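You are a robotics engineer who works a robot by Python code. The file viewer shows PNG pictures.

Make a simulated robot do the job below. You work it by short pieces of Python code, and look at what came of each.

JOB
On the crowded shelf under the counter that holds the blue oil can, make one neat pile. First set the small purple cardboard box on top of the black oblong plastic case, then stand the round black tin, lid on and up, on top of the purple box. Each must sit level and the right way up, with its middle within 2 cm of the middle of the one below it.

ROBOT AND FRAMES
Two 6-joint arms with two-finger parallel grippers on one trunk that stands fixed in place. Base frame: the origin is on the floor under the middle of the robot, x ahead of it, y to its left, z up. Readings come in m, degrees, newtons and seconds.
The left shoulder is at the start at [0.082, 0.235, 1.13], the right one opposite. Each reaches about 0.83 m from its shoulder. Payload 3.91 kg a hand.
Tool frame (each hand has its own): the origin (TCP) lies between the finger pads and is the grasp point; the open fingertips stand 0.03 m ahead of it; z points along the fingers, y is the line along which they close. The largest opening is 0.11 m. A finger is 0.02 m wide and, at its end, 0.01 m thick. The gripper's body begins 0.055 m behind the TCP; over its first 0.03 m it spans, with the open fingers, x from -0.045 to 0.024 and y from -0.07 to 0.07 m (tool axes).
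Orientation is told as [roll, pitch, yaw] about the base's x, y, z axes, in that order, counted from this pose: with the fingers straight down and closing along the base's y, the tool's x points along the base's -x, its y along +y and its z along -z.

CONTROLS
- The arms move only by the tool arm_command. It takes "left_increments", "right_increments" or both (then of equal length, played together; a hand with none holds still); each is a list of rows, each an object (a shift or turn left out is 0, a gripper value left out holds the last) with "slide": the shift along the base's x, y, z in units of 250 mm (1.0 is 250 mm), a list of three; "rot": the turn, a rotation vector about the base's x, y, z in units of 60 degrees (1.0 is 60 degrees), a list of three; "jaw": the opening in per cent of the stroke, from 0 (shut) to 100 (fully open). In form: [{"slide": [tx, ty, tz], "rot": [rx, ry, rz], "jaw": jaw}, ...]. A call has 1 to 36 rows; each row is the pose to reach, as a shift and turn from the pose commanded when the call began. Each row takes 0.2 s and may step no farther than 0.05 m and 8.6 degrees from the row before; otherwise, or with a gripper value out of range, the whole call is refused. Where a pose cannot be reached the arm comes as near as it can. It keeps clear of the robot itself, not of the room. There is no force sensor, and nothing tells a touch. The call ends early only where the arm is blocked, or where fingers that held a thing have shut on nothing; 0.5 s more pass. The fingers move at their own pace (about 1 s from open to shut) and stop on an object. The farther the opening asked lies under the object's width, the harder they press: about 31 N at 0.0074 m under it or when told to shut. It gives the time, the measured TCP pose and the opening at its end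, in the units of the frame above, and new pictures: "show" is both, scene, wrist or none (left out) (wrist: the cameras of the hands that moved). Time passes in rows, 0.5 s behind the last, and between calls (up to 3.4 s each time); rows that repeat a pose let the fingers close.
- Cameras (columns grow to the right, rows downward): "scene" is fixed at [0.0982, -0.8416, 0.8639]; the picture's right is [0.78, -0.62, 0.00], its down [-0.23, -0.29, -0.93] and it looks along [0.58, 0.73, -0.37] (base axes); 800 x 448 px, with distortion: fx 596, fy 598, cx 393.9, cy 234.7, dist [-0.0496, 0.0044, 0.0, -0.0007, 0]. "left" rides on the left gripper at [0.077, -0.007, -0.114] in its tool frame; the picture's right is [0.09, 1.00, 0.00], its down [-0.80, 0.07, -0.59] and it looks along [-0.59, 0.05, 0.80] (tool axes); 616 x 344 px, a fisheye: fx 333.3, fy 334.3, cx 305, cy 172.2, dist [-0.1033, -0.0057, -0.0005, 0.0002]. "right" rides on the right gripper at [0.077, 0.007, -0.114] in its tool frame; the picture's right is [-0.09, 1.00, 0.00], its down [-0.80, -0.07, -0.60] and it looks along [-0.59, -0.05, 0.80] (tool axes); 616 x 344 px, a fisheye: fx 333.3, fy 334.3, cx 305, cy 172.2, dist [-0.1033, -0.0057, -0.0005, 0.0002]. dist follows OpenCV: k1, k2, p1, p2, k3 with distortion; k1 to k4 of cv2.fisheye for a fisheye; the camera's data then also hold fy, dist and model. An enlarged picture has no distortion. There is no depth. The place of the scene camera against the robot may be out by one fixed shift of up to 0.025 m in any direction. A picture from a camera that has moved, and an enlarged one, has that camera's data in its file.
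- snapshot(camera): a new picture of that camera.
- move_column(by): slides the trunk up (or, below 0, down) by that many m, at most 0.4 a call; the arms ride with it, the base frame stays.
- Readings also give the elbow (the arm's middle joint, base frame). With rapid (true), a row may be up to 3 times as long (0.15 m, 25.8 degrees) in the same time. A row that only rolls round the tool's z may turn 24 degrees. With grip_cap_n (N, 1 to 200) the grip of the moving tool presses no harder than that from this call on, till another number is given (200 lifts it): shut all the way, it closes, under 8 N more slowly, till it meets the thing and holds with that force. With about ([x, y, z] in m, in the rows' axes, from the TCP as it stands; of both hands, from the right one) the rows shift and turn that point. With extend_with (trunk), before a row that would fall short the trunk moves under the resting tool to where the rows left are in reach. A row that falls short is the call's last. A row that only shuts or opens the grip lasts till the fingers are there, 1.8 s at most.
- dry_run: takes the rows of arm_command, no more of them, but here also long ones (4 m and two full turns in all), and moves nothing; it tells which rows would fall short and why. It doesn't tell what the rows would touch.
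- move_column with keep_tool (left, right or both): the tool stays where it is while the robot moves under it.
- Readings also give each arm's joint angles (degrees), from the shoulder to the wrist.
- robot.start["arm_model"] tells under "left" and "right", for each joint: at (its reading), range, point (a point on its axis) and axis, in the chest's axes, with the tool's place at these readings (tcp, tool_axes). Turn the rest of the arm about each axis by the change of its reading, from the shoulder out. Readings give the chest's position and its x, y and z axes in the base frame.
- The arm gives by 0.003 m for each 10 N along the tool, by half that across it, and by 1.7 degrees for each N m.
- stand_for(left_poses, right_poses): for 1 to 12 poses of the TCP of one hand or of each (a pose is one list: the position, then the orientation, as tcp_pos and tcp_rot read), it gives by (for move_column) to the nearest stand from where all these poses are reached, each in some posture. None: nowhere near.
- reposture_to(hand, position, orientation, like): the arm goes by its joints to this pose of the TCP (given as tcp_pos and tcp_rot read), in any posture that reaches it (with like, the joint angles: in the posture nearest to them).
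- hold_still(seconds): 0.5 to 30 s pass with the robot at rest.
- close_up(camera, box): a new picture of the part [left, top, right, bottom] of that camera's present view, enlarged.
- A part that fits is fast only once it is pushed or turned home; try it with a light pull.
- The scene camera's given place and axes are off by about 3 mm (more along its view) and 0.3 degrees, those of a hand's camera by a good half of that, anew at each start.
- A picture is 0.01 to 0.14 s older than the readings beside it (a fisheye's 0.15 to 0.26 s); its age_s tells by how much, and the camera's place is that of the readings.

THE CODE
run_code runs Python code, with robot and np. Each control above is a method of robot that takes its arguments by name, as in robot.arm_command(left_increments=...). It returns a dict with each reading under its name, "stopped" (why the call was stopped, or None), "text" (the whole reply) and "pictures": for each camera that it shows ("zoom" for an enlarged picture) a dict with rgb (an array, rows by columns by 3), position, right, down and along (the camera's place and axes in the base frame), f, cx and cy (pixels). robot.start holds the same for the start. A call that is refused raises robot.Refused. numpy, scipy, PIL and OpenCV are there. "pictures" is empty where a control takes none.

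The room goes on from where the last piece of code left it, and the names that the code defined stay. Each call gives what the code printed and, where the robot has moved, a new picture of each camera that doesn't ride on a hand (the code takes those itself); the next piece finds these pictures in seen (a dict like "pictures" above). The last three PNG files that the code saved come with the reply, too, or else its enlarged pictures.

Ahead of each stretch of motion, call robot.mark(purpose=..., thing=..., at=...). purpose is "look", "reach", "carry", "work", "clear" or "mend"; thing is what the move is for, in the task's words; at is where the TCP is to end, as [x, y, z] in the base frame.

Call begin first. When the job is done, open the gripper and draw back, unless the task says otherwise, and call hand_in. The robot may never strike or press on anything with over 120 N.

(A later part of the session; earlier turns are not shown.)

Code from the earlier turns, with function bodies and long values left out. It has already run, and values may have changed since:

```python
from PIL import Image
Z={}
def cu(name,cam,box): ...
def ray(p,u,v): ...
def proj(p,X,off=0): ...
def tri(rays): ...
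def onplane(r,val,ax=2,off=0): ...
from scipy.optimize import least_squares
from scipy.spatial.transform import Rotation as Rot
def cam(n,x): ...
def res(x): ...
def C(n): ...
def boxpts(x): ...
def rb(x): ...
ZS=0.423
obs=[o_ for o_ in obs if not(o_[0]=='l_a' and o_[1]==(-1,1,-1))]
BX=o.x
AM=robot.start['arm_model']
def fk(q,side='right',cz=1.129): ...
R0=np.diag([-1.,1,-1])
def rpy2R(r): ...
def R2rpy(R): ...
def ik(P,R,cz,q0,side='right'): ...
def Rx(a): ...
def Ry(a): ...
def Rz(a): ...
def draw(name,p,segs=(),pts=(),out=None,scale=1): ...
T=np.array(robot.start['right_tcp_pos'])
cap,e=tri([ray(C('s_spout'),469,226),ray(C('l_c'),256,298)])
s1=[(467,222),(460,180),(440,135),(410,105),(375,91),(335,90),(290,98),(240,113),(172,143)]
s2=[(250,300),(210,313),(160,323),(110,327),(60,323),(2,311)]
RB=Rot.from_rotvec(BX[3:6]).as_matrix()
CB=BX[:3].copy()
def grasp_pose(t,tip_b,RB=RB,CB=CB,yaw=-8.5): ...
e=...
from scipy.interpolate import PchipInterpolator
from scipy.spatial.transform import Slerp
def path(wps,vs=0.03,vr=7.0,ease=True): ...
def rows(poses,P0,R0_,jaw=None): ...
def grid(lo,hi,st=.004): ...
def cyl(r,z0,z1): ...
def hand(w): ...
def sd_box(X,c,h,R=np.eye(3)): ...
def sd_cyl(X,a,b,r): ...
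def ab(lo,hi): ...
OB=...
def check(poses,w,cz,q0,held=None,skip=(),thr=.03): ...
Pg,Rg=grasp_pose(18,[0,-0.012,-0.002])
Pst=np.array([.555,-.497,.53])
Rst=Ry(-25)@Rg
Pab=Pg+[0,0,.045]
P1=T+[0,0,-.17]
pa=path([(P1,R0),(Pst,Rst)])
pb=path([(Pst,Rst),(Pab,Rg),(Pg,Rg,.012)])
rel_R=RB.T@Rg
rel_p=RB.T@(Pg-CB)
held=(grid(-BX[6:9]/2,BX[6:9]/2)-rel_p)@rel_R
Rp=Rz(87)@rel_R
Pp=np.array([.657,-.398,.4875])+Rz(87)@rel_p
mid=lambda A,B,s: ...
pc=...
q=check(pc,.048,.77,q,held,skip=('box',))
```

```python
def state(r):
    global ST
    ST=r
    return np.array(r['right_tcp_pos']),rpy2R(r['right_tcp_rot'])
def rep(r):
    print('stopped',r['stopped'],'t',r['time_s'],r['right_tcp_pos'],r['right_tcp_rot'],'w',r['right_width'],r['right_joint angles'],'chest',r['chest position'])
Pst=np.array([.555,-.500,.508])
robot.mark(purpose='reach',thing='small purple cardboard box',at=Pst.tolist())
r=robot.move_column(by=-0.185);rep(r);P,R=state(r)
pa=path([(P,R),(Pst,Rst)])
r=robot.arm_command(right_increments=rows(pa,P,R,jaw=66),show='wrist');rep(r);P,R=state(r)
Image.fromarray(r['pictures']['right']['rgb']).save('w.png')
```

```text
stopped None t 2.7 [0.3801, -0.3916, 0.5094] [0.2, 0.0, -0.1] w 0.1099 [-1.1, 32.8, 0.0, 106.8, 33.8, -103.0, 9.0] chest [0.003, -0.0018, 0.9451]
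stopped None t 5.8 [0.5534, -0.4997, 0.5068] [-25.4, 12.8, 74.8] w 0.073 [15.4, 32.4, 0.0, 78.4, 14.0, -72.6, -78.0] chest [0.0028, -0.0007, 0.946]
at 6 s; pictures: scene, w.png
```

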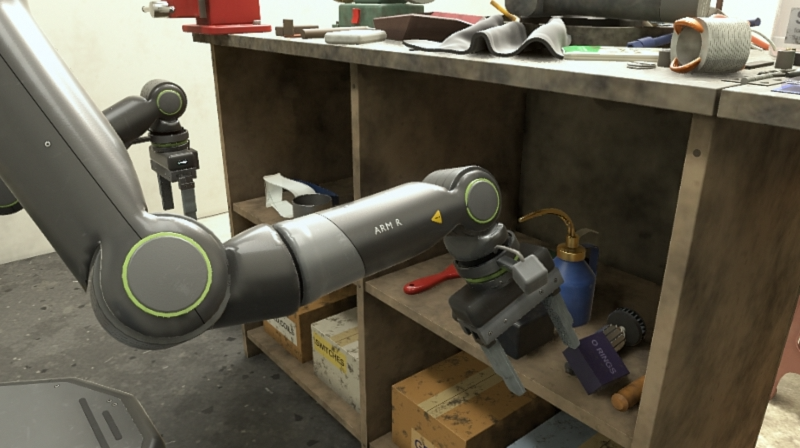

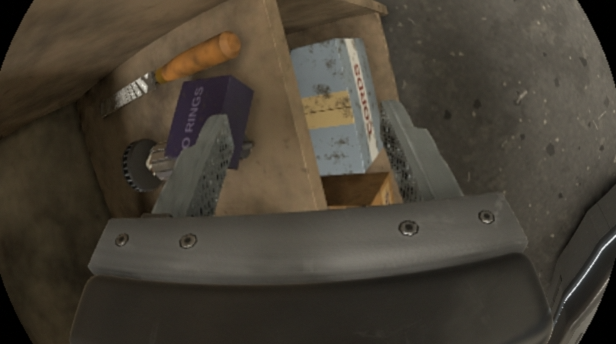

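```python
r=robot.move_column(by=-0.175,keep_tool='right');rep(r);P,R=state(r);print(r['text'])
def boxsegs(c,Rm,dims):
    h=np.array(dims)/2;V=[(a,b,d) for a in(-1,1) for b in(-1,1) for d in(-1,1)]
    return [(c+Rm@(h*np.array(u)),c+Rm@(h*np.array(v))) for u in V for v in V if u<v and sum(x!=y for x,y in zip(u,v))==1]
cu('r_c','right',[110,25,280,195])
draw('ov',Z['r_c'],boxsegs(CB,RB,BX[6:9]))
cu('s_h2','scene',[420,160,680,420])
```

```text
stopped None t 9.1 [0.5535, -0.4997, 0.5062] [-25.5, 12.7, 74.7] w 0.073 [22.7, 46.1, 0.0, 96.9, 27.4, -97.3, -72.7] chest [0.0038, -0.0007, 0.7697]
time_s: 9.1
left_tcp_pos: [0.4236, 0.2337, 0.3328]
left_tcp_rot: [0.1, 0.1, 0.0]
left_width: 0.1099
left_joint angles: [8.0, 2.1, 0.0, 106.1, 2.4, -113.7, 2.6]
left_elbow: [0.1503, 0.2472, 0.4262]
right_tcp_pos: [0.5535, -0.4997, 0.5062]
right_tcp_rot: [-25.5, 12.7, 74.7]
right_width: 0.073
right_joint angles: [22.7, 46.1, 0.0, 96.9, 27.4, -97.3, -72.7]
right_elbow: [0.2207, -0.4804, 0.5565]
trunk travel left (down, up): [-0.265, 0.675]
chest position: [0.0038, -0.0007, 0.7697]
chest axes: [[1.0, 0.0, -0.0033], [0.0, 1.0, 0.0012], [0.0033, -0.0012, 1.0]]
r_c 2.56 times; it has an f, cx and cy of its own {'position': [0.4875, -0.5355, 0.6204], 'right': [-0.8699, 0.229, -0.4368], 'down': [0.055, 0.9251, 0.3755], 'along': [0.4902, 0.3027, -0.8174], 'f': 854.8, 'cx': 680.4, 'cy': 529.1, 'age_s': 0.209} (616, 616, 3)
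s_h2 1.70 times; it has an f, cx and cy of its own {'position': [0.0982, -0.8416, 0.8639], 'right': [0.7822, -0.6231, 0.0], 'down': [-0.2325, -0.2919, -0.9277], 'along': [0.578, 0.7256, -0.3732], 'f': 1014.2, 'cx': 129.9, 'cy': 128.2, 'age_s': 0.062} (448, 800, 3)
at 9 s; pictures: scene, r_c.png, ov.png, s_h2.png
```

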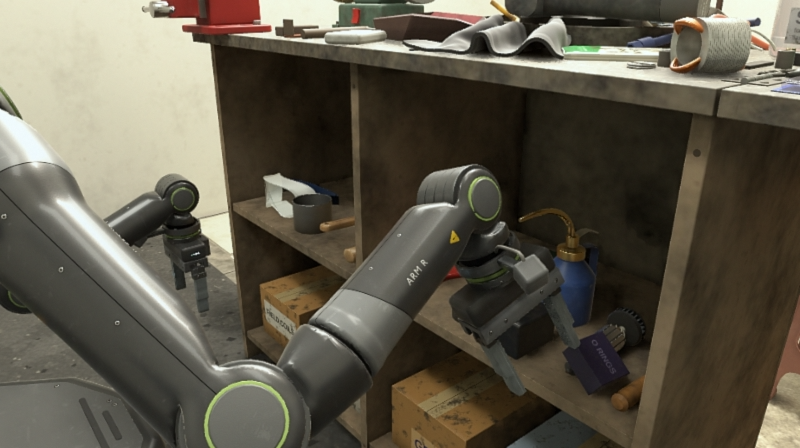

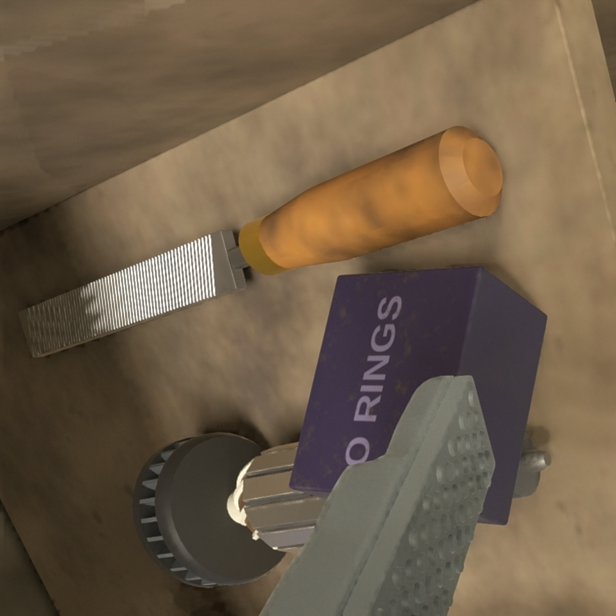

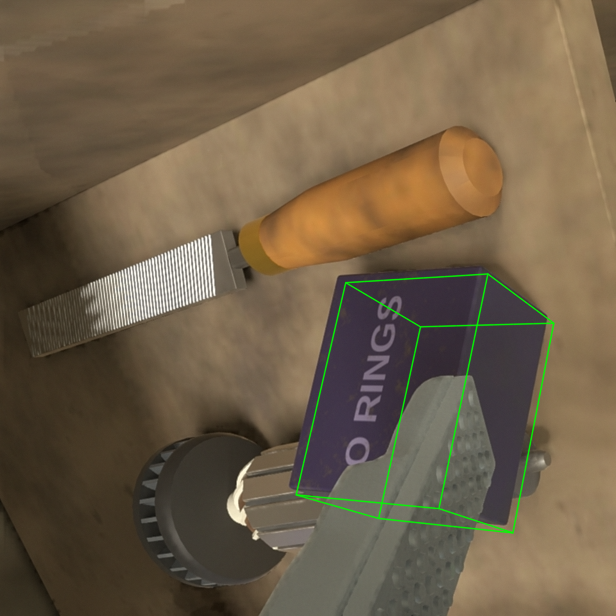

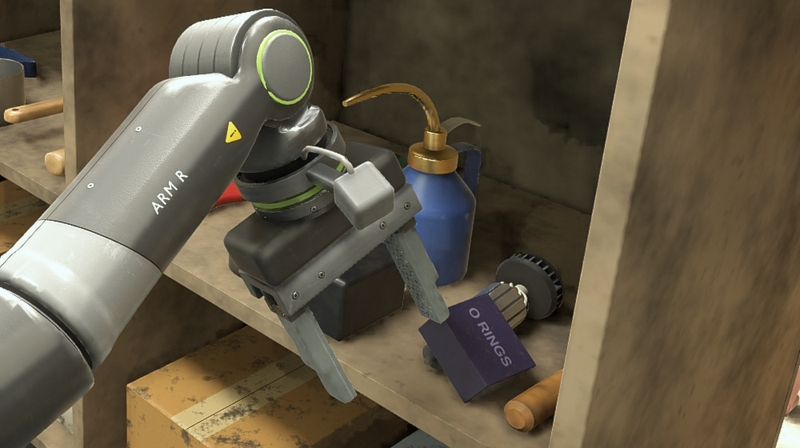

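```python
obs+= [('r_c',(-1,-1,-1),(547,316)),('r_c',(-1,-1,1),(480,266)),('r_c',(1,-1,1),(338,275)),('r_c',(1,1,1),(288,488)),('r_c',(-1,1,-1),(507,525))]
def rb(x):
    f=boxpts(x);r=[]
    for n,s,uv in obs:
        o,d=ray(C(n),*uv)
        if n=='s_box':o=o+x[9:12]
        r+=list(np.cross(f(s)-o,d)*(1 if n in('s_box','r_c') else .3))
    return np.r_[np.array(r)*1000,x[9:12]*300]
o=least_squares(rb,np.r_[BX[:9],0,0,0]);BX=o.x
print(BX,np.degrees(Rot.from_rotvec(BX[3:6]).as_euler('xyz')),np.abs(o.fun).reshape(-1,3).max(1))
RB=Rot.from_rotvec(BX[3:6]).as_matrix();CB=BX[:3].copy()
print('wall',[onplane(ray(Z['r_c'],*uv),ZS) for uv in[(0,232),(250,114),(495,2)]])
print('rotor',tri([ray(C('s_box'),236,265),ray(Z['r_c'],547,459)]),tri([ray(C('s_box'),440,110),ray(Z['r_c'],238,505)]))
_,_,pts=fk(ST['right_joint angles'],cz=.77);W=pts[5];ax=np.cross(W-pts[4],R[:,2]);ax/=np.linalg.norm(ax);print(W,ax)
draw('ov',C('s_h2'),[(W-ax*.06,W+ax*.06)],[W+ax*s for s in np.arange(-.06,.061,.02)])
eb=np.degrees(Rot.from_matrix(RB).as_euler('xyz'))
Pg,Rg=grasp_pose(18,[0,-0.011,-0.002],RB,CB,eb[2]);print(Pg,R2rpy(Rg))
Pab=Pg+[0,0,.04]
pb=path([(P,R),(Pab+[-.003,0,0],Rg,.025),(Pg+[0,0,.015],Rg,.012),(Pg,Rg,.012)]);q=check(pb,.073,.77,ST['right_joint angles'])
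print(robot.dry_run(right_increments=rows(pb,P,R))['text'])
```

```text
[ 0.6571 -0.5143  0.4514  0.5851 -0.0454 -0.1462  0.0481  0.0587  0.0293
  0.0012 -0.0021 -0.0001] [33.5939 -0.0694 -8.6482] [0.0616 0.2238 0.1908 0.1307 0.0535 0.1749 0.4216 0.4655 0.5172 0.3289
 0.1455 0.182  0.1528 0.3092 0.1234 0.6345]
wall [array([ 0.8701, -0.6016,  0.423 ]), array([ 0.7157, -0.6018,  0.423 ]), array([ 0.6209, -0.6012,  0.423 ])]
rotor (array([ 0.6332, -0.4899,  0.4362]), [0.0011, 0.0011]) (array([ 0.745 , -0.4921,  0.4545]), [0.0007, 0.0007])
[ 0.4826 -0.4415  0.6766] [-0.0218  0.9419 -0.3353]
[ 0.6573 -0.5131  0.4722] [ 0.     18.     81.3518]
9 rows {('fing', 'shelf'): (0.0175, 8), ('fing', 'core'): (0.0098, 8), ('fing', 'shaft'): (0.0169, 8), ('fing', 'handle'): (0.0148, 8), ('fing', 'box'): (0.0104, 3), ('cam', 'wall'): (0.0191, 8), ('wrist', 'top'): (0.0195, 3), ('wrist', 'spout'): (0.0232, 8)}
 qmin [  28.   32.    0.   33.    5. -105.  -97.    0.] qmax [ 57.9  43.1   0.   89.2  24.5 -92.9 -77.9   0. ] last [ 57.  32.   0.  33.   5. -93. -97.   0.]
every row is in reach
at 9 s; pictures: scene, ov.png
```

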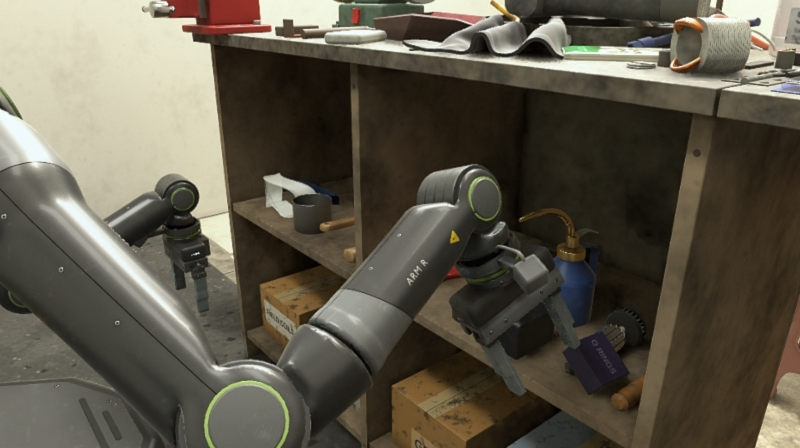

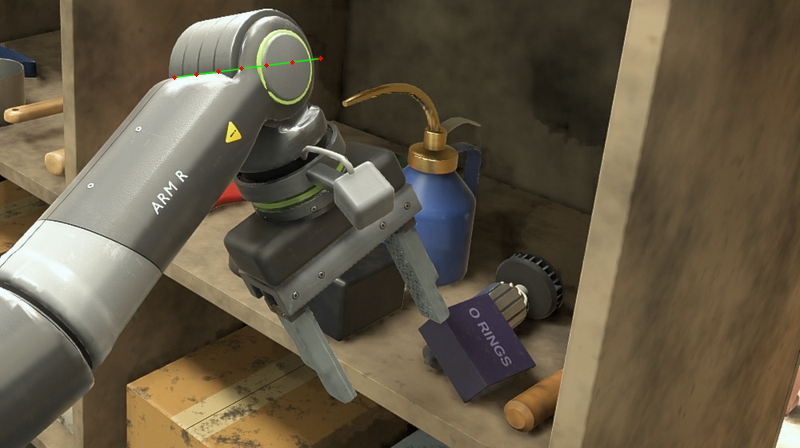

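```python
robot.mark(purpose='reach',thing='small purple cardboard box',at=Pg.tolist())
r=robot.arm_command(right_increments=rows(pb,P,R),show='wrist');rep(r);P,R=state(r)
Image.fromarray(r['pictures']['right']['rgb']).save('w.png')
cu('s_g','scene',[480,150,720,420])
cu('r_g','right',[170,30,450,230])
```

```text
stopped None t 12.0 [0.6571, -0.5118, 0.4734] [-0.2, 18.1, 81.5] w 0.073 [56.0, 32.3, 0.0, 36.3, 6.0, -94.8, -96.5] chest [0.0028, -0.0007, 0.7705]
s_g 1.63 times; it has an f, cx and cy of its own {'position': [0.0982, -0.8416, 0.8639], 'right': [0.7822, -0.6231, 0.0], 'down': [-0.2325, -0.2919, -0.9277], 'along': [0.578, 0.7256, -0.3732], 'f': 973.2, 'cx': 91.5, 'cy': 140.1, 'age_s': 0.109} (448, 800, 3)
r_g 1.83 times; it has an f, cx and cy of its own {'position': [0.6449, -0.5476, 0.6031], 'right': [-0.9726, 0.2303, -0.0307], 'down': [0.209, 0.9248, 0.3181], 'along': [0.1016, 0.3029, -0.9476], 'f': 609.5, 'cx': 294.5, 'cy': 406.4, 'age_s': 0.224} (616, 616, 3)
at 12 s; pictures: scene, w.png, s_g.png, r_g.png
```

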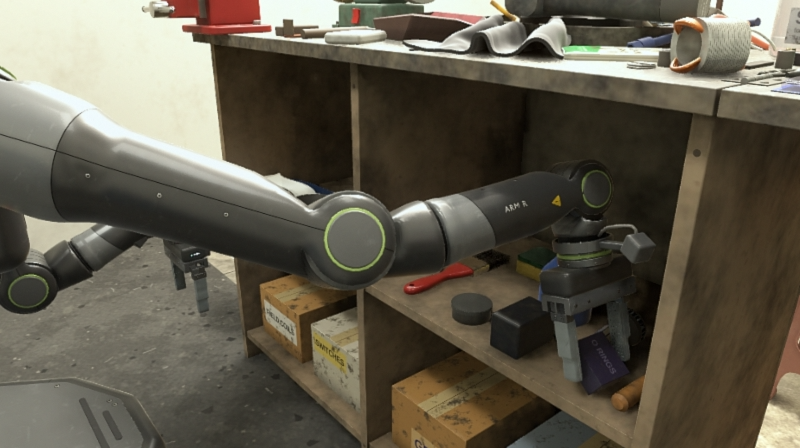

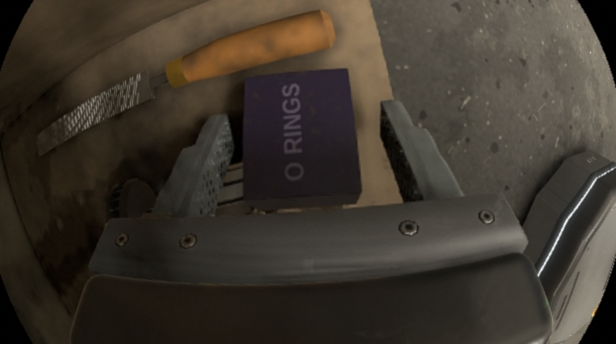

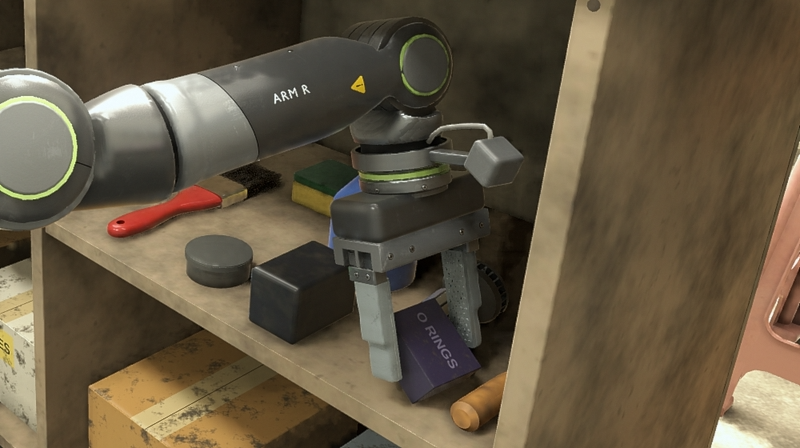

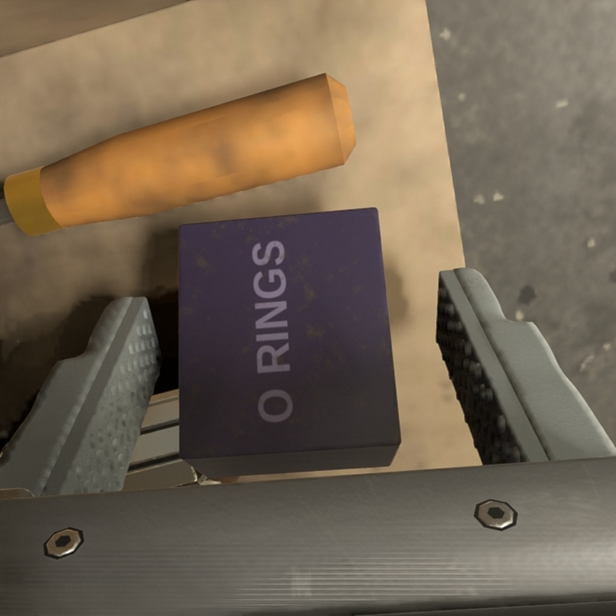

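```python
draw('ov',Z['r_g'],boxsegs(CB,RB,BX[6:9]))
r=robot.arm_command(right_increments=[{'slide':[.0015/.25,-.0008/.25,-.001/.25],'jaw':55},{'slide':[.0015/.25,-.0008/.25,-.001/.25],'jaw':0}],grip_cap_n=15);rep(r);P,R=state(r)
cu('s_g2','scene',[540,280,680,420])
cu('r_g2','right',[170,30,450,230])
```

```text
stopped None t 13.6 [0.6591, -0.5148, 0.4718] [0.1, 17.9, 81.5] w 0.0491 [57.0, 32.3, 0.0, 34.1, 5.7, -93.8, -96.8] chest [0.0028, -0.0007, 0.7705]
s_g2 3.14 times; it has an f, cx and cy of its own {'position': [0.0982, -0.8416, 0.8639], 'right': [0.7822, -0.6231, 0.0], 'down': [-0.2325, -0.2919, -0.9277], 'along': [0.578, 0.7256, -0.3732], 'f': 1872.9, 'cx': -288.0, 'cy': -142.4, 'age_s': 0.101} (448, 800, 3)
r_g2 1.83 times; it has an f, cx and cy of its own {'position': [0.646, -0.5491, 0.6041], 'right': [-0.9727, 0.2306, -0.0258], 'down': [0.2106, 0.9241, 0.3187], 'along': [0.0974, 0.3047, -0.9474], 'f': 609.5, 'cx': 294.5, 'cy': 406.4, 'age_s': 0.215} (616, 616, 3)
at 14 s; pictures: scene, ov.png, s_g2.png, r_g2.png
```

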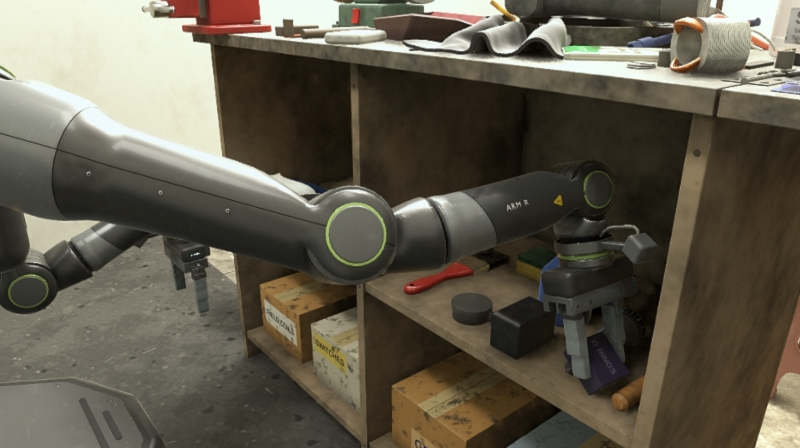

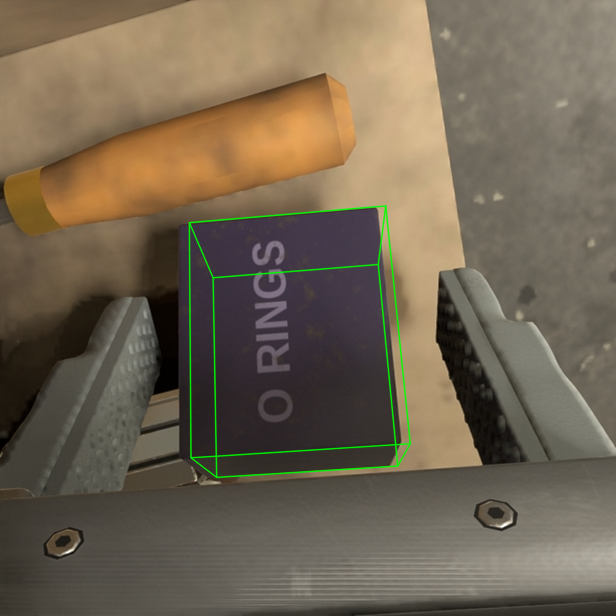

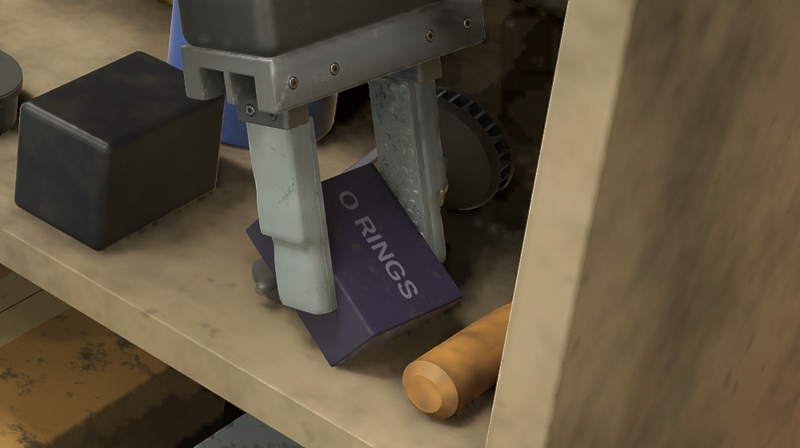

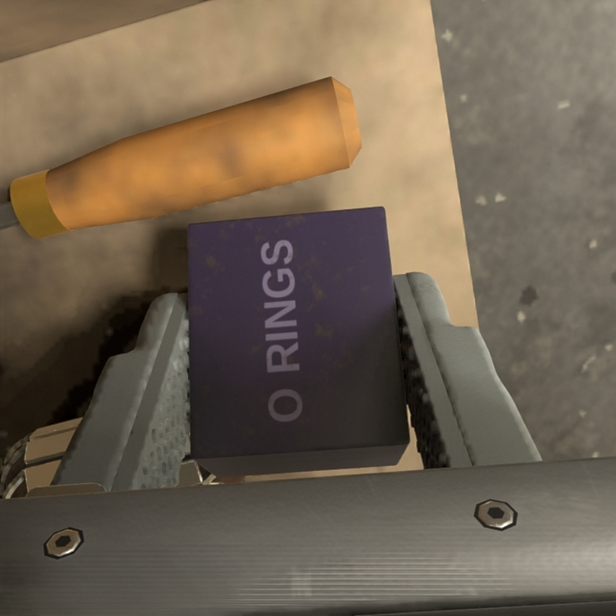

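```python
CB2=CB+[.0015,0,0]
rel_R=RB.T@R;rel_p=RB.T@(P-CB2);print(rel_p)
held=(grid(-BX[6:9]/2,BX[6:9]/2)-rel_p)@rel_R
CC=np.array([.658,-.400,.473])
Rp=Rz(88)@rel_R;Pp=CC+[0,0,.0147]+Rz(88)@rel_p;print(Pp,R2rpy(Rp))
pc=path([(P,R),(P+[-.004,0,.024],R,.012),(np.array([.592,-.485,.514]),mid(R,Rp,.35)),(np.array([.59,-.43,.52]),mid(R,Rp,.8)),(Pp+[-.03,0,.016],Rp,.02)])
q=check(pc,.049,.77,ST['right_joint angles'],held,skip=('box',))
print(robot.dry_run(right_increments=rows(pc,P,R))['text'])
```

```text
[0.0006 0.0109 0.0173]
[ 0.6471 -0.399   0.505 ] [  0.3245  51.4935 178.2607]
18 rows {('fing', 'shelf'): (0.024, 0), ('fing', 'case'): (0.0204, 12), ('fing', 'core'): (0.012, 0), ('fing', 'shaft'): (0.0163, 0), ('fing', 'handle'): (0.0183, 0), ('body', 'spout'): (0.0088, 6), ('cam', 'wall'): (0.0171, 0), ('wrist', 'top'): (0.0258, 5), ('wrist', 'spout'): (0.0274, 0), ('held', 'shelf'): (0.0068, 0), ('held', 'case'): (0.0127, 13), ('held', 'core'): (-0.0018, 0), ('held', 'shaft'): (0.0072, 0), ('held', 'handle'): (0.0095, 0)}
 qmin [  18.   32.    0.   32.    5. -105. -165.    0.] qmax [ 58.4  39.1   0.  105.8  28.5 -68.  -97.2   0. ] last [  19.   37.    0.  102.   28.  -68. -165.    0.]
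every row is in reach
at 14 s; pictures: scene
```

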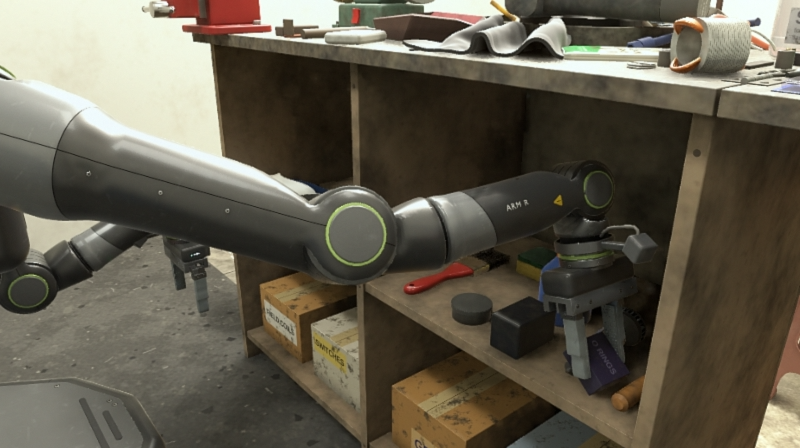

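```python
pc=path([(P,R),(P+[-.004,0,.022],R,.012),(np.array([.592,-.503,.510]),mid(R,Rp,.35)),(np.array([.587,-.44,.521]),mid(R,Rp,.8)),(Pp+[-.03,0,.016],Rp,.02)])
q=check(pc,.049,.77,ST['right_joint angles'],held,skip=('box',))
H=np.vstack(list(hand(.049).values()))
dmin={k:min(OB[k](p+H@r_.T).min() for p,r_ in pc) for k in('spout','wall','top')};print(dmin)
if min(dmin.values())>.014:
    robot.mark(purpose='carry',thing='small purple cardboard box',at=Pp.tolist())
    r=robot.arm_command(right_increments=rows(pc,P,R),show='wrist');rep(r);P,R=state(r)
    Z['w1']=r['pictures']['right']
    Image.fromarray(r['pictures']['right']['rgb']).save('w.png')
    cu('s_p','scene',[430,190,620,370])
    cu('r_p','right',[170,10,450,230])
```

```text
18 rows {('fing', 'shelf'): (0.024, 0), ('fing', 'case'): (0.0214, 17), ('fing', 'core'): (0.012, 0), ('fing', 'shaft'): (0.0162, 0), ('fing', 'handle'): (0.0183, 0), ('body', 'spout'): (0.0196, 6), ('cam', 'wall'): (0.0171, 0), ('wrist', 'spout'): (0.0273, 0), ('held', 'shelf'): (0.0067, 0), ('held', 'case'): (0.0144, 14), ('held', 'core'): (-0.0019, 0), ('held', 'shaft'): (0.0071, 0), ('held', 'handle'): (0.0094, 0)}
 qmin [  17.   32.    0.   32.    5. -104. -165.    0.] qmax [ 58.3  41.    0.  105.6  28.5 -68.  -97.2   0. ] last [  19.   37.    0.  102.   28.  -68. -165.    0.]
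{'spout': np.float64(0.01963616674275681), 'wall': np.float64(0.01712050651506747), 'top': np.float64(0.03007990162974672)}
Traceback (most recent call last):
  File "code19", line 8, in <module>
    r=robot.arm_command(right_increments=rows(pc,P,R),show='wrist');rep(r);P,R=state(r)
Refused: row 6 steps farther than a row can; nothing moved
at 14 s; pictures: scene
```

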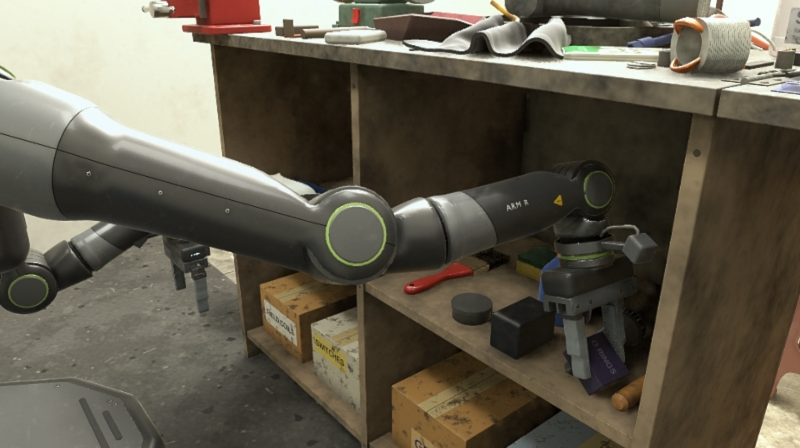

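```python
def maxstep(ps,P,R):
    L=[(P,R)]+ps
    return max(np.linalg.norm(L[i+1][0]-L[i][0]) for i in range(len(ps))),max(np.degrees(Rot.from_matrix(L[i+1][1]@L[i][1].T).magnitude()) for i in range(len(ps)))
pc=path([(P,R),(P+[-.004,0,.022],R,.012),(np.array([.592,-.503,.510]),mid(R,Rp,.35)),(np.array([.587,-.44,.521]),mid(R,Rp,.8)),(Pp+[-.03,0,.016],Rp,.02)],vr=6)
print(len(pc),maxstep(pc,P,R))
dmin={k:min(OB[k](p+H@r_.T).min() for p,r_ in pc) for k in('spout','wall','top')};print(dmin)
if min(dmin.values())>.014:
    robot.mark(purpose='carry',thing='small purple cardboard box',at=Pp.tolist())
    r=robot.arm_command(right_increments=rows(pc,P,R),show='wrist');rep(r);P,R=state(r)
    Z['w1']=r['pictures']['right']
    Image.fromarray(r['pictures']['right']['rgb']).save('w.png')
    cu('s_p','scene',[430,190,620,370])
    cu('r_p','right',[170,10,450,230])
```

```text
20 (np.float64(0.017375974955278088), np.float64(7.81850964041293))
{'spout': np.float64(0.01906284323544228), 'wall': np.float64(0.01712050651506747), 'top': np.float64(0.02975311042533768)}
stopped None t 18.2 [0.6166, -0.3978, 0.5231] [0.0, 51.9, 178.3] w 0.0489 [18.5, 38.0, 0.0, 103.6, 28.8, -67.8, -164.7] chest [0.0018, 0.0001, 0.7697]
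s_p 2.47 times; it has an f, cx and cy of its own {'position': [0.0982, -0.8416, 0.8639], 'right': [0.7822, -0.6231, 0.0], 'down': [-0.2325, -0.2919, -0.9277], 'along': [0.578, 0.7256, -0.3732], 'f': 1473.8, 'cx': 72.7, 'cy': 111.0, 'age_s': 0.057} (448, 800, 3)
r_p 1.77 times; it has an f, cx and cy of its own {'position': [0.5738, -0.4032, 0.6528], 'right': [-0.0859, -0.994, -0.0684], 'down': [-0.9591, 0.1011, -0.2643], 'along': [0.2696, 0.0429, -0.962], 'f': 588.5, 'cx': 294.3, 'cy': 430.6, 'age_s': 0.205} (616, 616, 3)
at 18 s; pictures: scene, w.png, s_p.png, r_p.png
```

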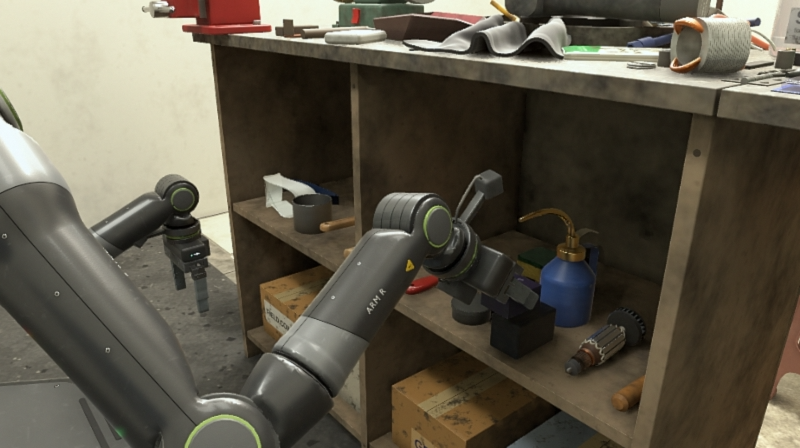

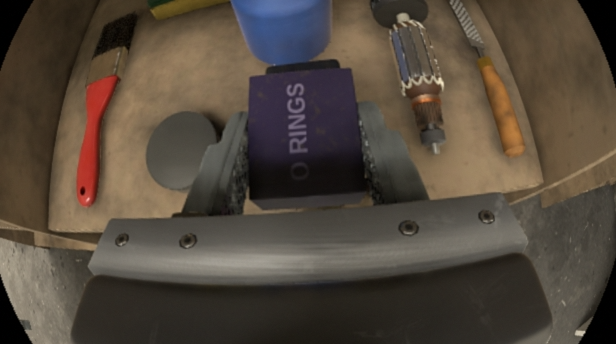

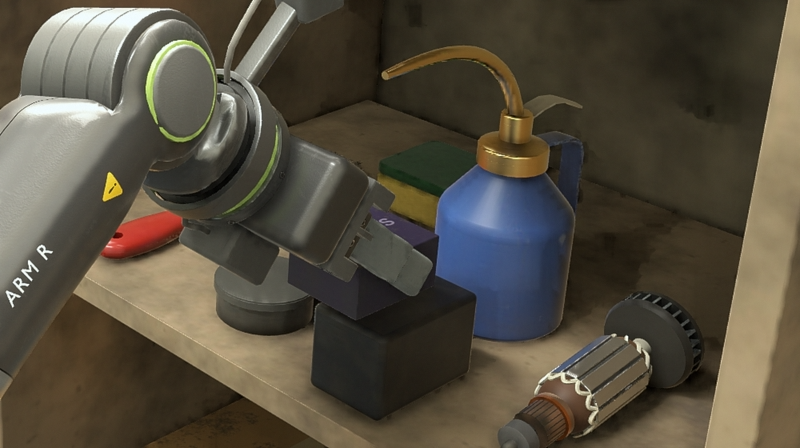

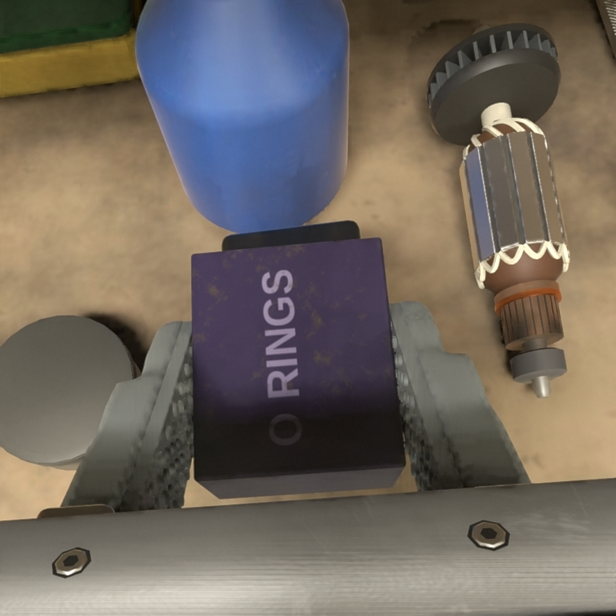

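```python
Rb_now=R@rel_R.T;Cb_now=P-Rb_now@rel_p;print(Cb_now,np.degrees(Rot.from_matrix(Rb_now).as_euler('xyz')))
def circ(c,r_,n=24):
    a=np.linspace(0,2*np.pi,n+1);X=np.array(c)+np.c_[r_*np.cos(a),r_*np.sin(a),0*a];return [(X[i],X[i+1]) for i in range(n)]
segs=boxsegs(Cb_now,Rb_now,BX[6:9])+boxsegs(np.array([.657,-.398,.448]),np.eye(3),[.078,.05,.05])+circ([.655,-.302,.445],.026)+circ([.655,-.302,.423],.025)
cu('s_p2','scene',[445,270,565,365]);draw('ov1',C('s_p2'),segs)
cu('r_p2','right',[130,30,390,230]);draw('ov2',Z['r_p2'],segs)
print('case back corners',onplane(ray(Z['r_p'],222,235),.472),onplane(ray(Z['r_p'],358,219),.472))
print(tri([ray(C('s_case'),494,103),ray(Z['r_p'],222,235)]),tri([ray(C('s_case'),631,168),ray(Z['r_p'],358,219)]))
print('rotor tip',tri([ray(C('s_box'),236,265),ray(Z['r_p'],543,395)]))
```

```text
[ 0.6276 -0.3987  0.5059] [-0.406  -0.2021 88.2947]
s_p2 4.69 times; it has an f, cx and cy of its own {'position': [0.0982, -0.8416, 0.8639], 'right': [0.7822, -0.6231, 0.0], 'down': [-0.2325, -0.2919, -0.9277], 'along': [0.578, 0.7256, -0.3732], 'f': 2794.9, 'cx': -124.0, 'cy': -165.3, 'age_s': 0.057} (448, 800, 3)
r_p2 1.92 times; it has an f, cx and cy of its own {'position': [0.5738, -0.4032, 0.6528], 'right': [-0.0859, -0.994, -0.0684], 'down': [-0.9591, 0.1011, -0.2643], 'along': [0.2696, 0.0429, -0.962], 'f': 641.0, 'cx': 431.7, 'cy': 418.3, 'age_s': 0.205} (616, 616, 3)
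case back corners [ 0.6989 -0.3758  0.472 ] [ 0.6989 -0.4241  0.472 ]
(array([ 0.6968, -0.3752,  0.4731]), [0.0014, 0.0014]) (array([ 0.696 , -0.4229,  0.4736]), [0.0017, 0.0017])
rotor tip (array([ 0.6377, -0.4879,  0.4336]), [0.002, 0.002])
at 18 s; pictures: ov1.png, r_p2.png, ov2.png
```

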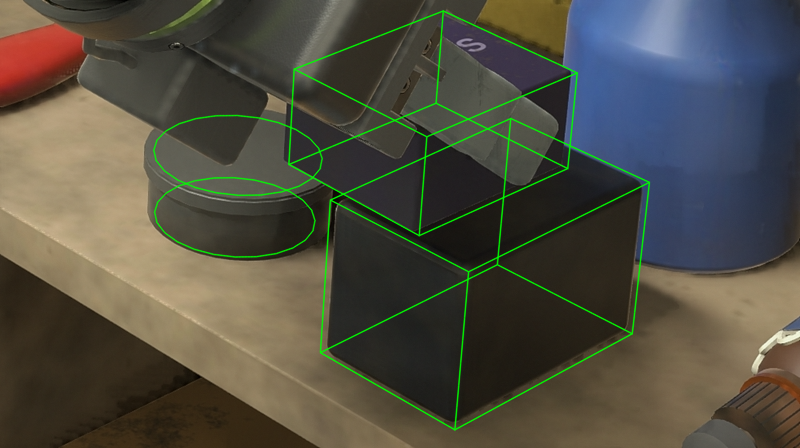

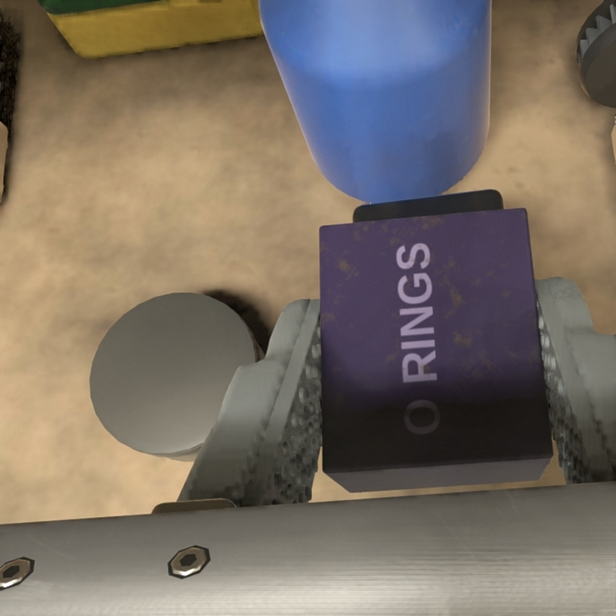

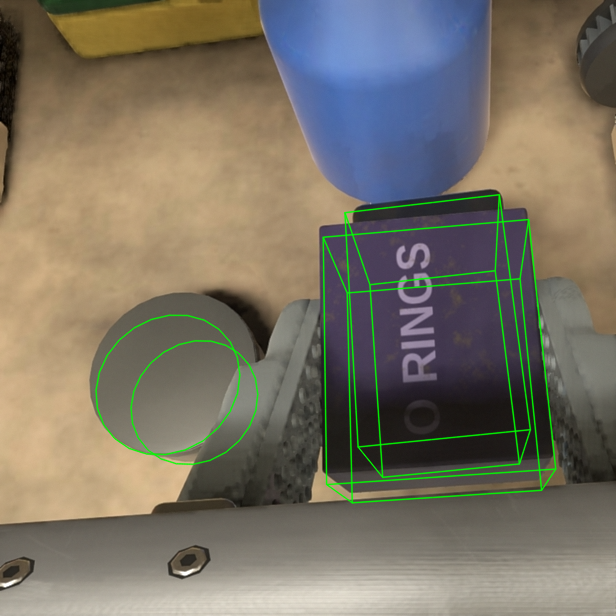

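```python
Rp=Rz(88.5)@rel_R;Pp=np.array([.646,-.3985,.5055])
pd=path([(P,R),(Pp+[-.001,0,.010],Rp,.014),(Pp,Rp,.004)]);print(len(pd),maxstep(pd,P,R))
robot.mark(purpose='carry',thing='small purple cardboard box',at=Pp.tolist())
r=robot.arm_command(right_increments=rows(pd,P,R));rep(r);P,R=state(r)
cu('s_p3','scene',[480,270,570,365]);cu('r_p3','right',[130,30,430,260]);cu('s_p4','scene',[440,160,620,370])
```

```text
6 (np.float64(0.015084158043948533), np.float64(0.26085820808584825))
stopped None t 19.6 [0.6455, -0.3987, 0.5041] [0.4, 51.2, 178.4] w 0.0489 [22.1, 34.4, 0.0, 95.7, 27.1, -65.4, -169.0] chest [0.0018, 0.0002, 0.7698]
s_p3 4.69 times; it has an f, cx and cy of its own {'position': [0.0982, -0.8416, 0.8639], 'right': [0.7822, -0.6231, 0.0], 'down': [-0.2325, -0.2919, -0.9277], 'along': [0.578, 0.7256, -0.3732], 'f': 2794.9, 'cx': -218.4, 'cy': -165.3, 'age_s': 0.064} (448, 800, 3)
r_p3 1.66 times; it has an f, cx and cy of its own {'position': [0.6049, -0.403, 0.635], 'right': [-0.0857, -0.9942, -0.0644], 'down': [-0.9621, 0.0994, -0.254], 'along': [0.259, 0.0402, -0.965], 'f': 552.4, 'cx': 372.0, 'cy': 372.1, 'age_s': 0.212} (616, 616, 3)
s_p4 2.12 times; it has an f, cx and cy of its own {'position': [0.0982, -0.8416, 0.8639], 'right': [0.7822, -0.6231, 0.0], 'down': [-0.2325, -0.2919, -0.9277], 'along': [0.578, 0.7256, -0.3732], 'f': 1263.8, 'cx': 108.6, 'cy': 159.0, 'age_s': 0.064} (448, 800, 3)
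at 20 s; pictures: scene, s_p3.png, r_p3.png, s_p4.png
```

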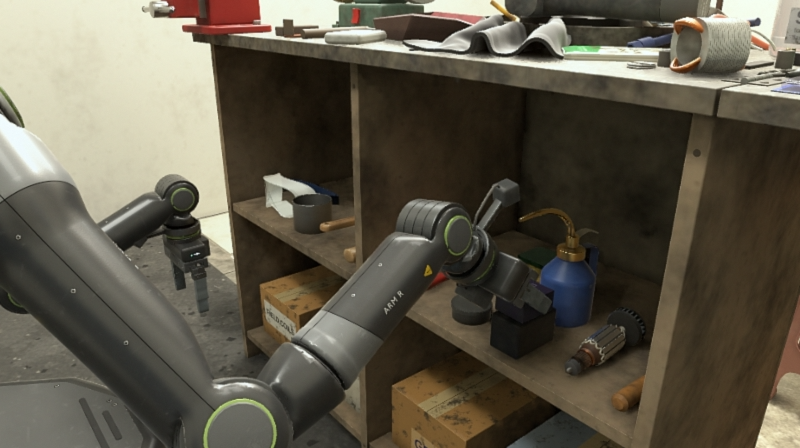

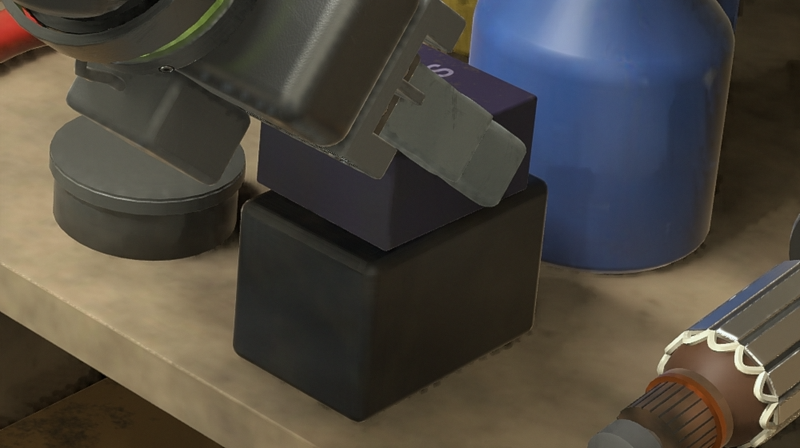

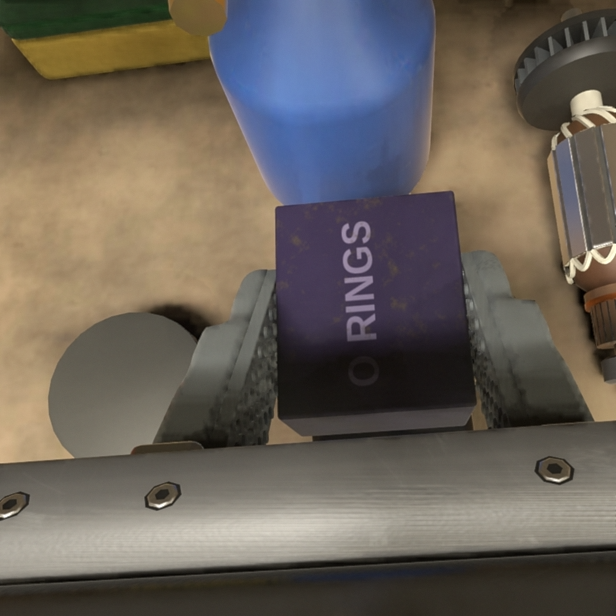

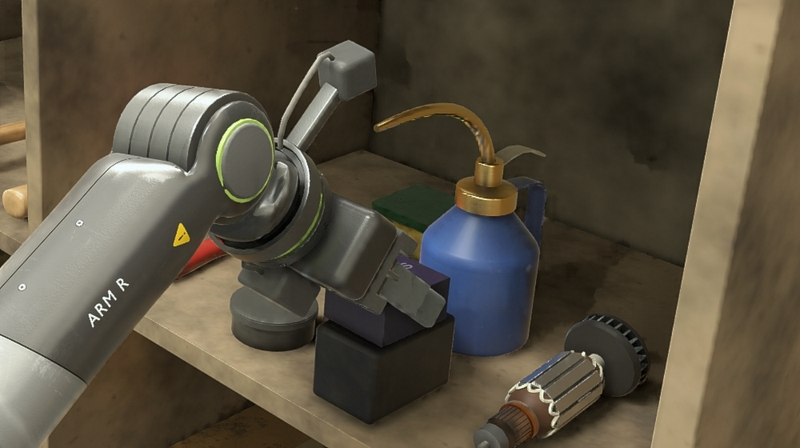

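```python
print('spout tip',tri([ray(C('s_spout'),172,143),ray(Z['r_p3'],198,8)]))
top=[('s_case',uv) for uv in[(105,135),(130,101),(195,88),(260,99),(300,121),(311,145),(285,175),(225,187),(160,178),(120,158)]]+[('r_p2',uv) for uv in[(90,382),(105,336),(140,304),(183,293),(225,306),(252,340),(100,420),(130,447),(170,455)]]
bot=[('s_case',uv) for uv in[(111,208),(140,235),(180,247),(220,250),(260,243),(290,229)]]
def rt(x):
    r=[]
    for n,uv in top:
        X=onplane(ray(C(n),*uv),x[2],off=(BX[9:12] if n[0]=='s' else 0));r.append(np.linalg.norm(X[:2]-x[:2])-x[3])
    for n,uv in bot:
        X=onplane(ray(C(n),*uv),x[5],off=BX[9:12]);r.append(np.linalg.norm(X[:2]-x[:2])-x[4])
    return np.array(r)*1000
o=least_squares(rt,[.657,-.302,.445,.028,.027,.423]);TN=o.x;print(TN,np.abs(o.fun).max())
OB['tin']=lambda X:sd_cyl(X,[TN[0],TN[1],.423],[TN[0],TN[1],TN[2]],TN[3])
OB['box']=ab([.6285,-.4235,.473],[.6875,-.3745,.5025])
OB['case']=ab([.618,-.424,.423],[.697,-.374,.473])
Rt=Rz(168)@Ry(55)@R0;hd=Rt[:,2].copy();hd[2]=0;hd/=np.linalg.norm(hd)
Pt=np.array([TN[0],TN[1],.4515])-hd*.0155;print(Pt,R2rpy(Rt))
pe=path([(P,R),(P+[-.04,0,.022],R,.018),(np.array([.59,-.345,.517]),mid(R,Rt,.6),.025),(Pt+[-.018,.002,.032],Rt,.022),(Pt,Rt,.012)])
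q=check(pe,.078,.77,ST['right_joint angles']);print(maxstep(pe,P,R))
print(robot.dry_run(right_increments=rows(pe,P,R))['text'])
```

```text
spout tip (array([ 0.642 , -0.3908,  0.6027]), [0.0008, 0.0008])
[ 0.6594 -0.303   0.4438  0.0303  0.0286  0.4219] 0.6248908393354895
[ 0.6442 -0.2998  0.4515] [  0.  55. 168.]
12 rows {('fing', 'shelf'): (0.0031, 11), ('fing', 'case'): (0.0091, 6), ('fing', 'tin'): (0.0082, 10), ('fing', 'box'): (0.007, 6), ('body', 'shelf'): (0.0256, 11)}
 qmin [  16.   11.    0.   96.   -5.  -76. -168.    0.] qmax [  21.4   38.8    0.   112.3   29.3  -62.9 -159.9    0. ] last [  20.   11.    0.   96.   -5.  -63. -161.    0.]
(np.float64(0.03136114675538368), np.float64(3.6513239458981226))
every row is in reach
at 20 s; pictures: scene
```

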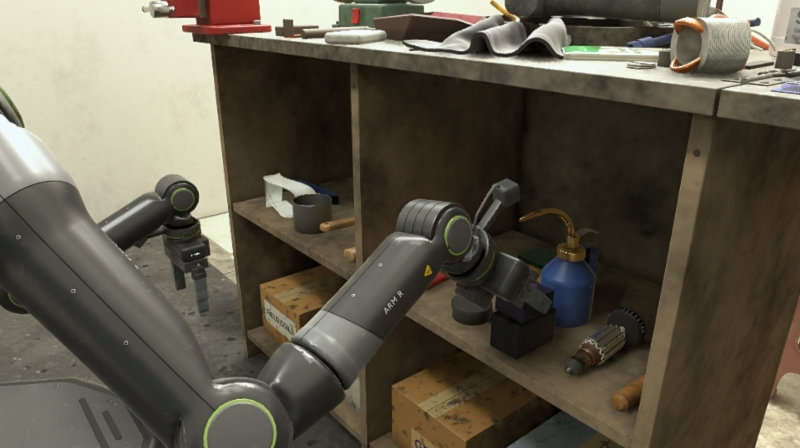

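```python
Pback=P+[-.042,0,.028]
pe0=path([(P,R),(Pback,R,.018)])
pe=path([(Pback,R),(np.array([.597,-.33,.524]),mid(R,Rt,.7),.025),(Pt+[-.018,.003,.036],Rt,.022),(Pt+[-.004,.001,.014],Rt,.015)])
q=check(pe0+pe,.082,.77,ST['right_joint angles']);print(maxstep(pe0+pe,P,R))
H=np.vstack(list(hand(.082).values()))
assert min(OB[k](p+H@r_.T).min() for p,r_ in pe0+pe for k in OB)>.008
robot.mark(purpose='clear',thing='small purple cardboard box',at=Pback.tolist())
r=robot.arm_command(right_increments=[{'jaw':75}]+rows(pe0,P,R));rep(r);P,R=state(r)
pe=path([(P,R),(np.array([.597,-.33,.524]),mid(R,Rt,.7),.025),(Pt+[-.018,.003,.036],Rt,.022),(Pt+[-.004,.001,.014],Rt,.015)])
assert r['stopped'] is None
robot.mark(purpose='reach',thing='round black tin',at=Pt.tolist())
r=robot.arm_command(right_increments=rows(pe,P,R),show='wrist');rep(r);P,R=state(r)
Image.fromarray(r['pictures']['right']['rgb']).save('w.png')
cu('s_t','scene',[430,260,580,370]);cu('r_t','right',[170,10,450,230])
draw('r_t',Z['r_t'],circ([TN[0],TN[1],TN[2]],TN[3]))
```

```text
13 rows {('fing', 'shelf'): (0.0171, 12), ('fing', 'case'): (0.0148, 8), ('fing', 'tin'): (0.0104, 11), ('fing', 'box'): (0.0078, 8)}
 qmin [  18.   11.    0.   97.   -4.  -78. -168.    0.] qmax [  21.6   39.5    0.   112.6   29.8  -65.7 -160.2    0. ] last [  20.   11.    0.   99.   -4.  -66. -161.    0.]
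(np.float64(0.024745568901390198), np.float64(2.7321940023150417))
Traceback (most recent call last):
  File "code24", line 7, in <module>
    assert min(OB[k](p+H@r_.T).min() for p,r_ in pe0+pe for k in OB)>.008
           ^^^^^^^^^^^^^^^^^^^^^^^^^^^^^^^^^^^^^^^^^^^^^^^^^^^^^^^^^^^^^^
AssertionError
at 20 s; pictures: none, as the robot has not moved
```

```python
wp=lambda R:[(np.array([.593,-.315,.524]),mid(R,Rt,.7),.025),(Pt+[-.02,.007,.034],Rt,.022),(Pt+[-.004,.001,.014],Rt,.015)]
Pback=P+[-.045,0,.028]
pe0=path([(P,R),(Pback,R,.018)]);pe=path([(Pback,R)]+wp(R))
q=check(pe0+pe,.082,.77,ST['right_joint angles']);print(maxstep(pe0+pe,P,R))
assert min(OB[k](p+H@r_.T).min() for p,r_ in pe0+pe for k in OB)>.008
robot.mark(purpose='clear',thing='small purple cardboard box',at=Pback.tolist())
r=robot.arm_command(right_increments=[{'jaw':75}]+rows(pe0,P,R));rep(r);P,R=state(r)
assert r['stopped'] is None
pe=path([(P,R)]+wp(R))
robot.mark(purpose='reach',thing='round black tin',at=Pt.tolist())
r=robot.arm_command(right_increments=rows(pe,P,R),show='wrist');rep(r);P,R=state(r)
Image.fromarray(r['pictures']['right']['rgb']).save('w.png')
cu('s_t','scene',[430,260,580,370]);cu('r_t','right',[170,10,450,230])
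draw('r_t',Z['r_t'],circ([TN[0],TN[1],TN[2]],TN[3]))
```

```text
13 rows {('fing', 'shelf'): (0.0171, 12), ('fing', 'case'): (0.0171, 12), ('fing', 'tin'): (0.0086, 11), ('fing', 'box'): (0.0144, 4)}
 qmin [  18.   10.    0.   97.   -5.  -79. -168.    0.] qmax [  21.5   39.8    0.   114.1   29.9  -65.7 -160.7    0. ] last [  20.   11.    0.   99.   -4.  -66. -161.    0.]
(np.float64(0.02836996271547995), np.float64(2.3639945999164835))
stopped None t 22.4 [0.6, -0.3989, 0.5311] [0.4, 51.2, 178.4] w 0.0831 [17.2, 40.3, 0.0, 107.2, 30.1, -70.1, -162.5] chest [0.0017, 0.0001, 0.7697]
stopped None t 24.5 [0.6404, -0.2987, 0.4665] [0.3, 54.8, 168.5] w 0.0831 [20.0, 11.2, 0.0, 99.6, -4.3, -66.3, -161.7] chest [0.0023, 0.0001, 0.7698]
s_t 4.05 times; it has an f, cx and cy of its own {'position': [0.0982, -0.8416, 0.8639], 'right': [0.7822, -0.6231, 0.0], 'down': [-0.2325, -0.2919, -0.9277], 'along': [0.578, 0.7256, -0.3732], 'f': 2413.4, 'cx': -53.2, 'cy': -102.3, 'age_s': 0.055} (448, 800, 3)
r_t 1.77 times; it has an f, cx and cy of its own {'position': [0.5911, -0.2923, 0.5941], 'right': [-0.2535, -0.965, -0.0671], 'down': [-0.9123, 0.2617, -0.3151], 'along': [0.3216, -0.0187, -0.9467], 'f': 588.5, 'cx': 294.3, 'cy': 430.6, 'age_s': 0.203} (616, 616, 3)
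at 25 s; pictures: scene, w.png, s_t.png, r_t.png
```

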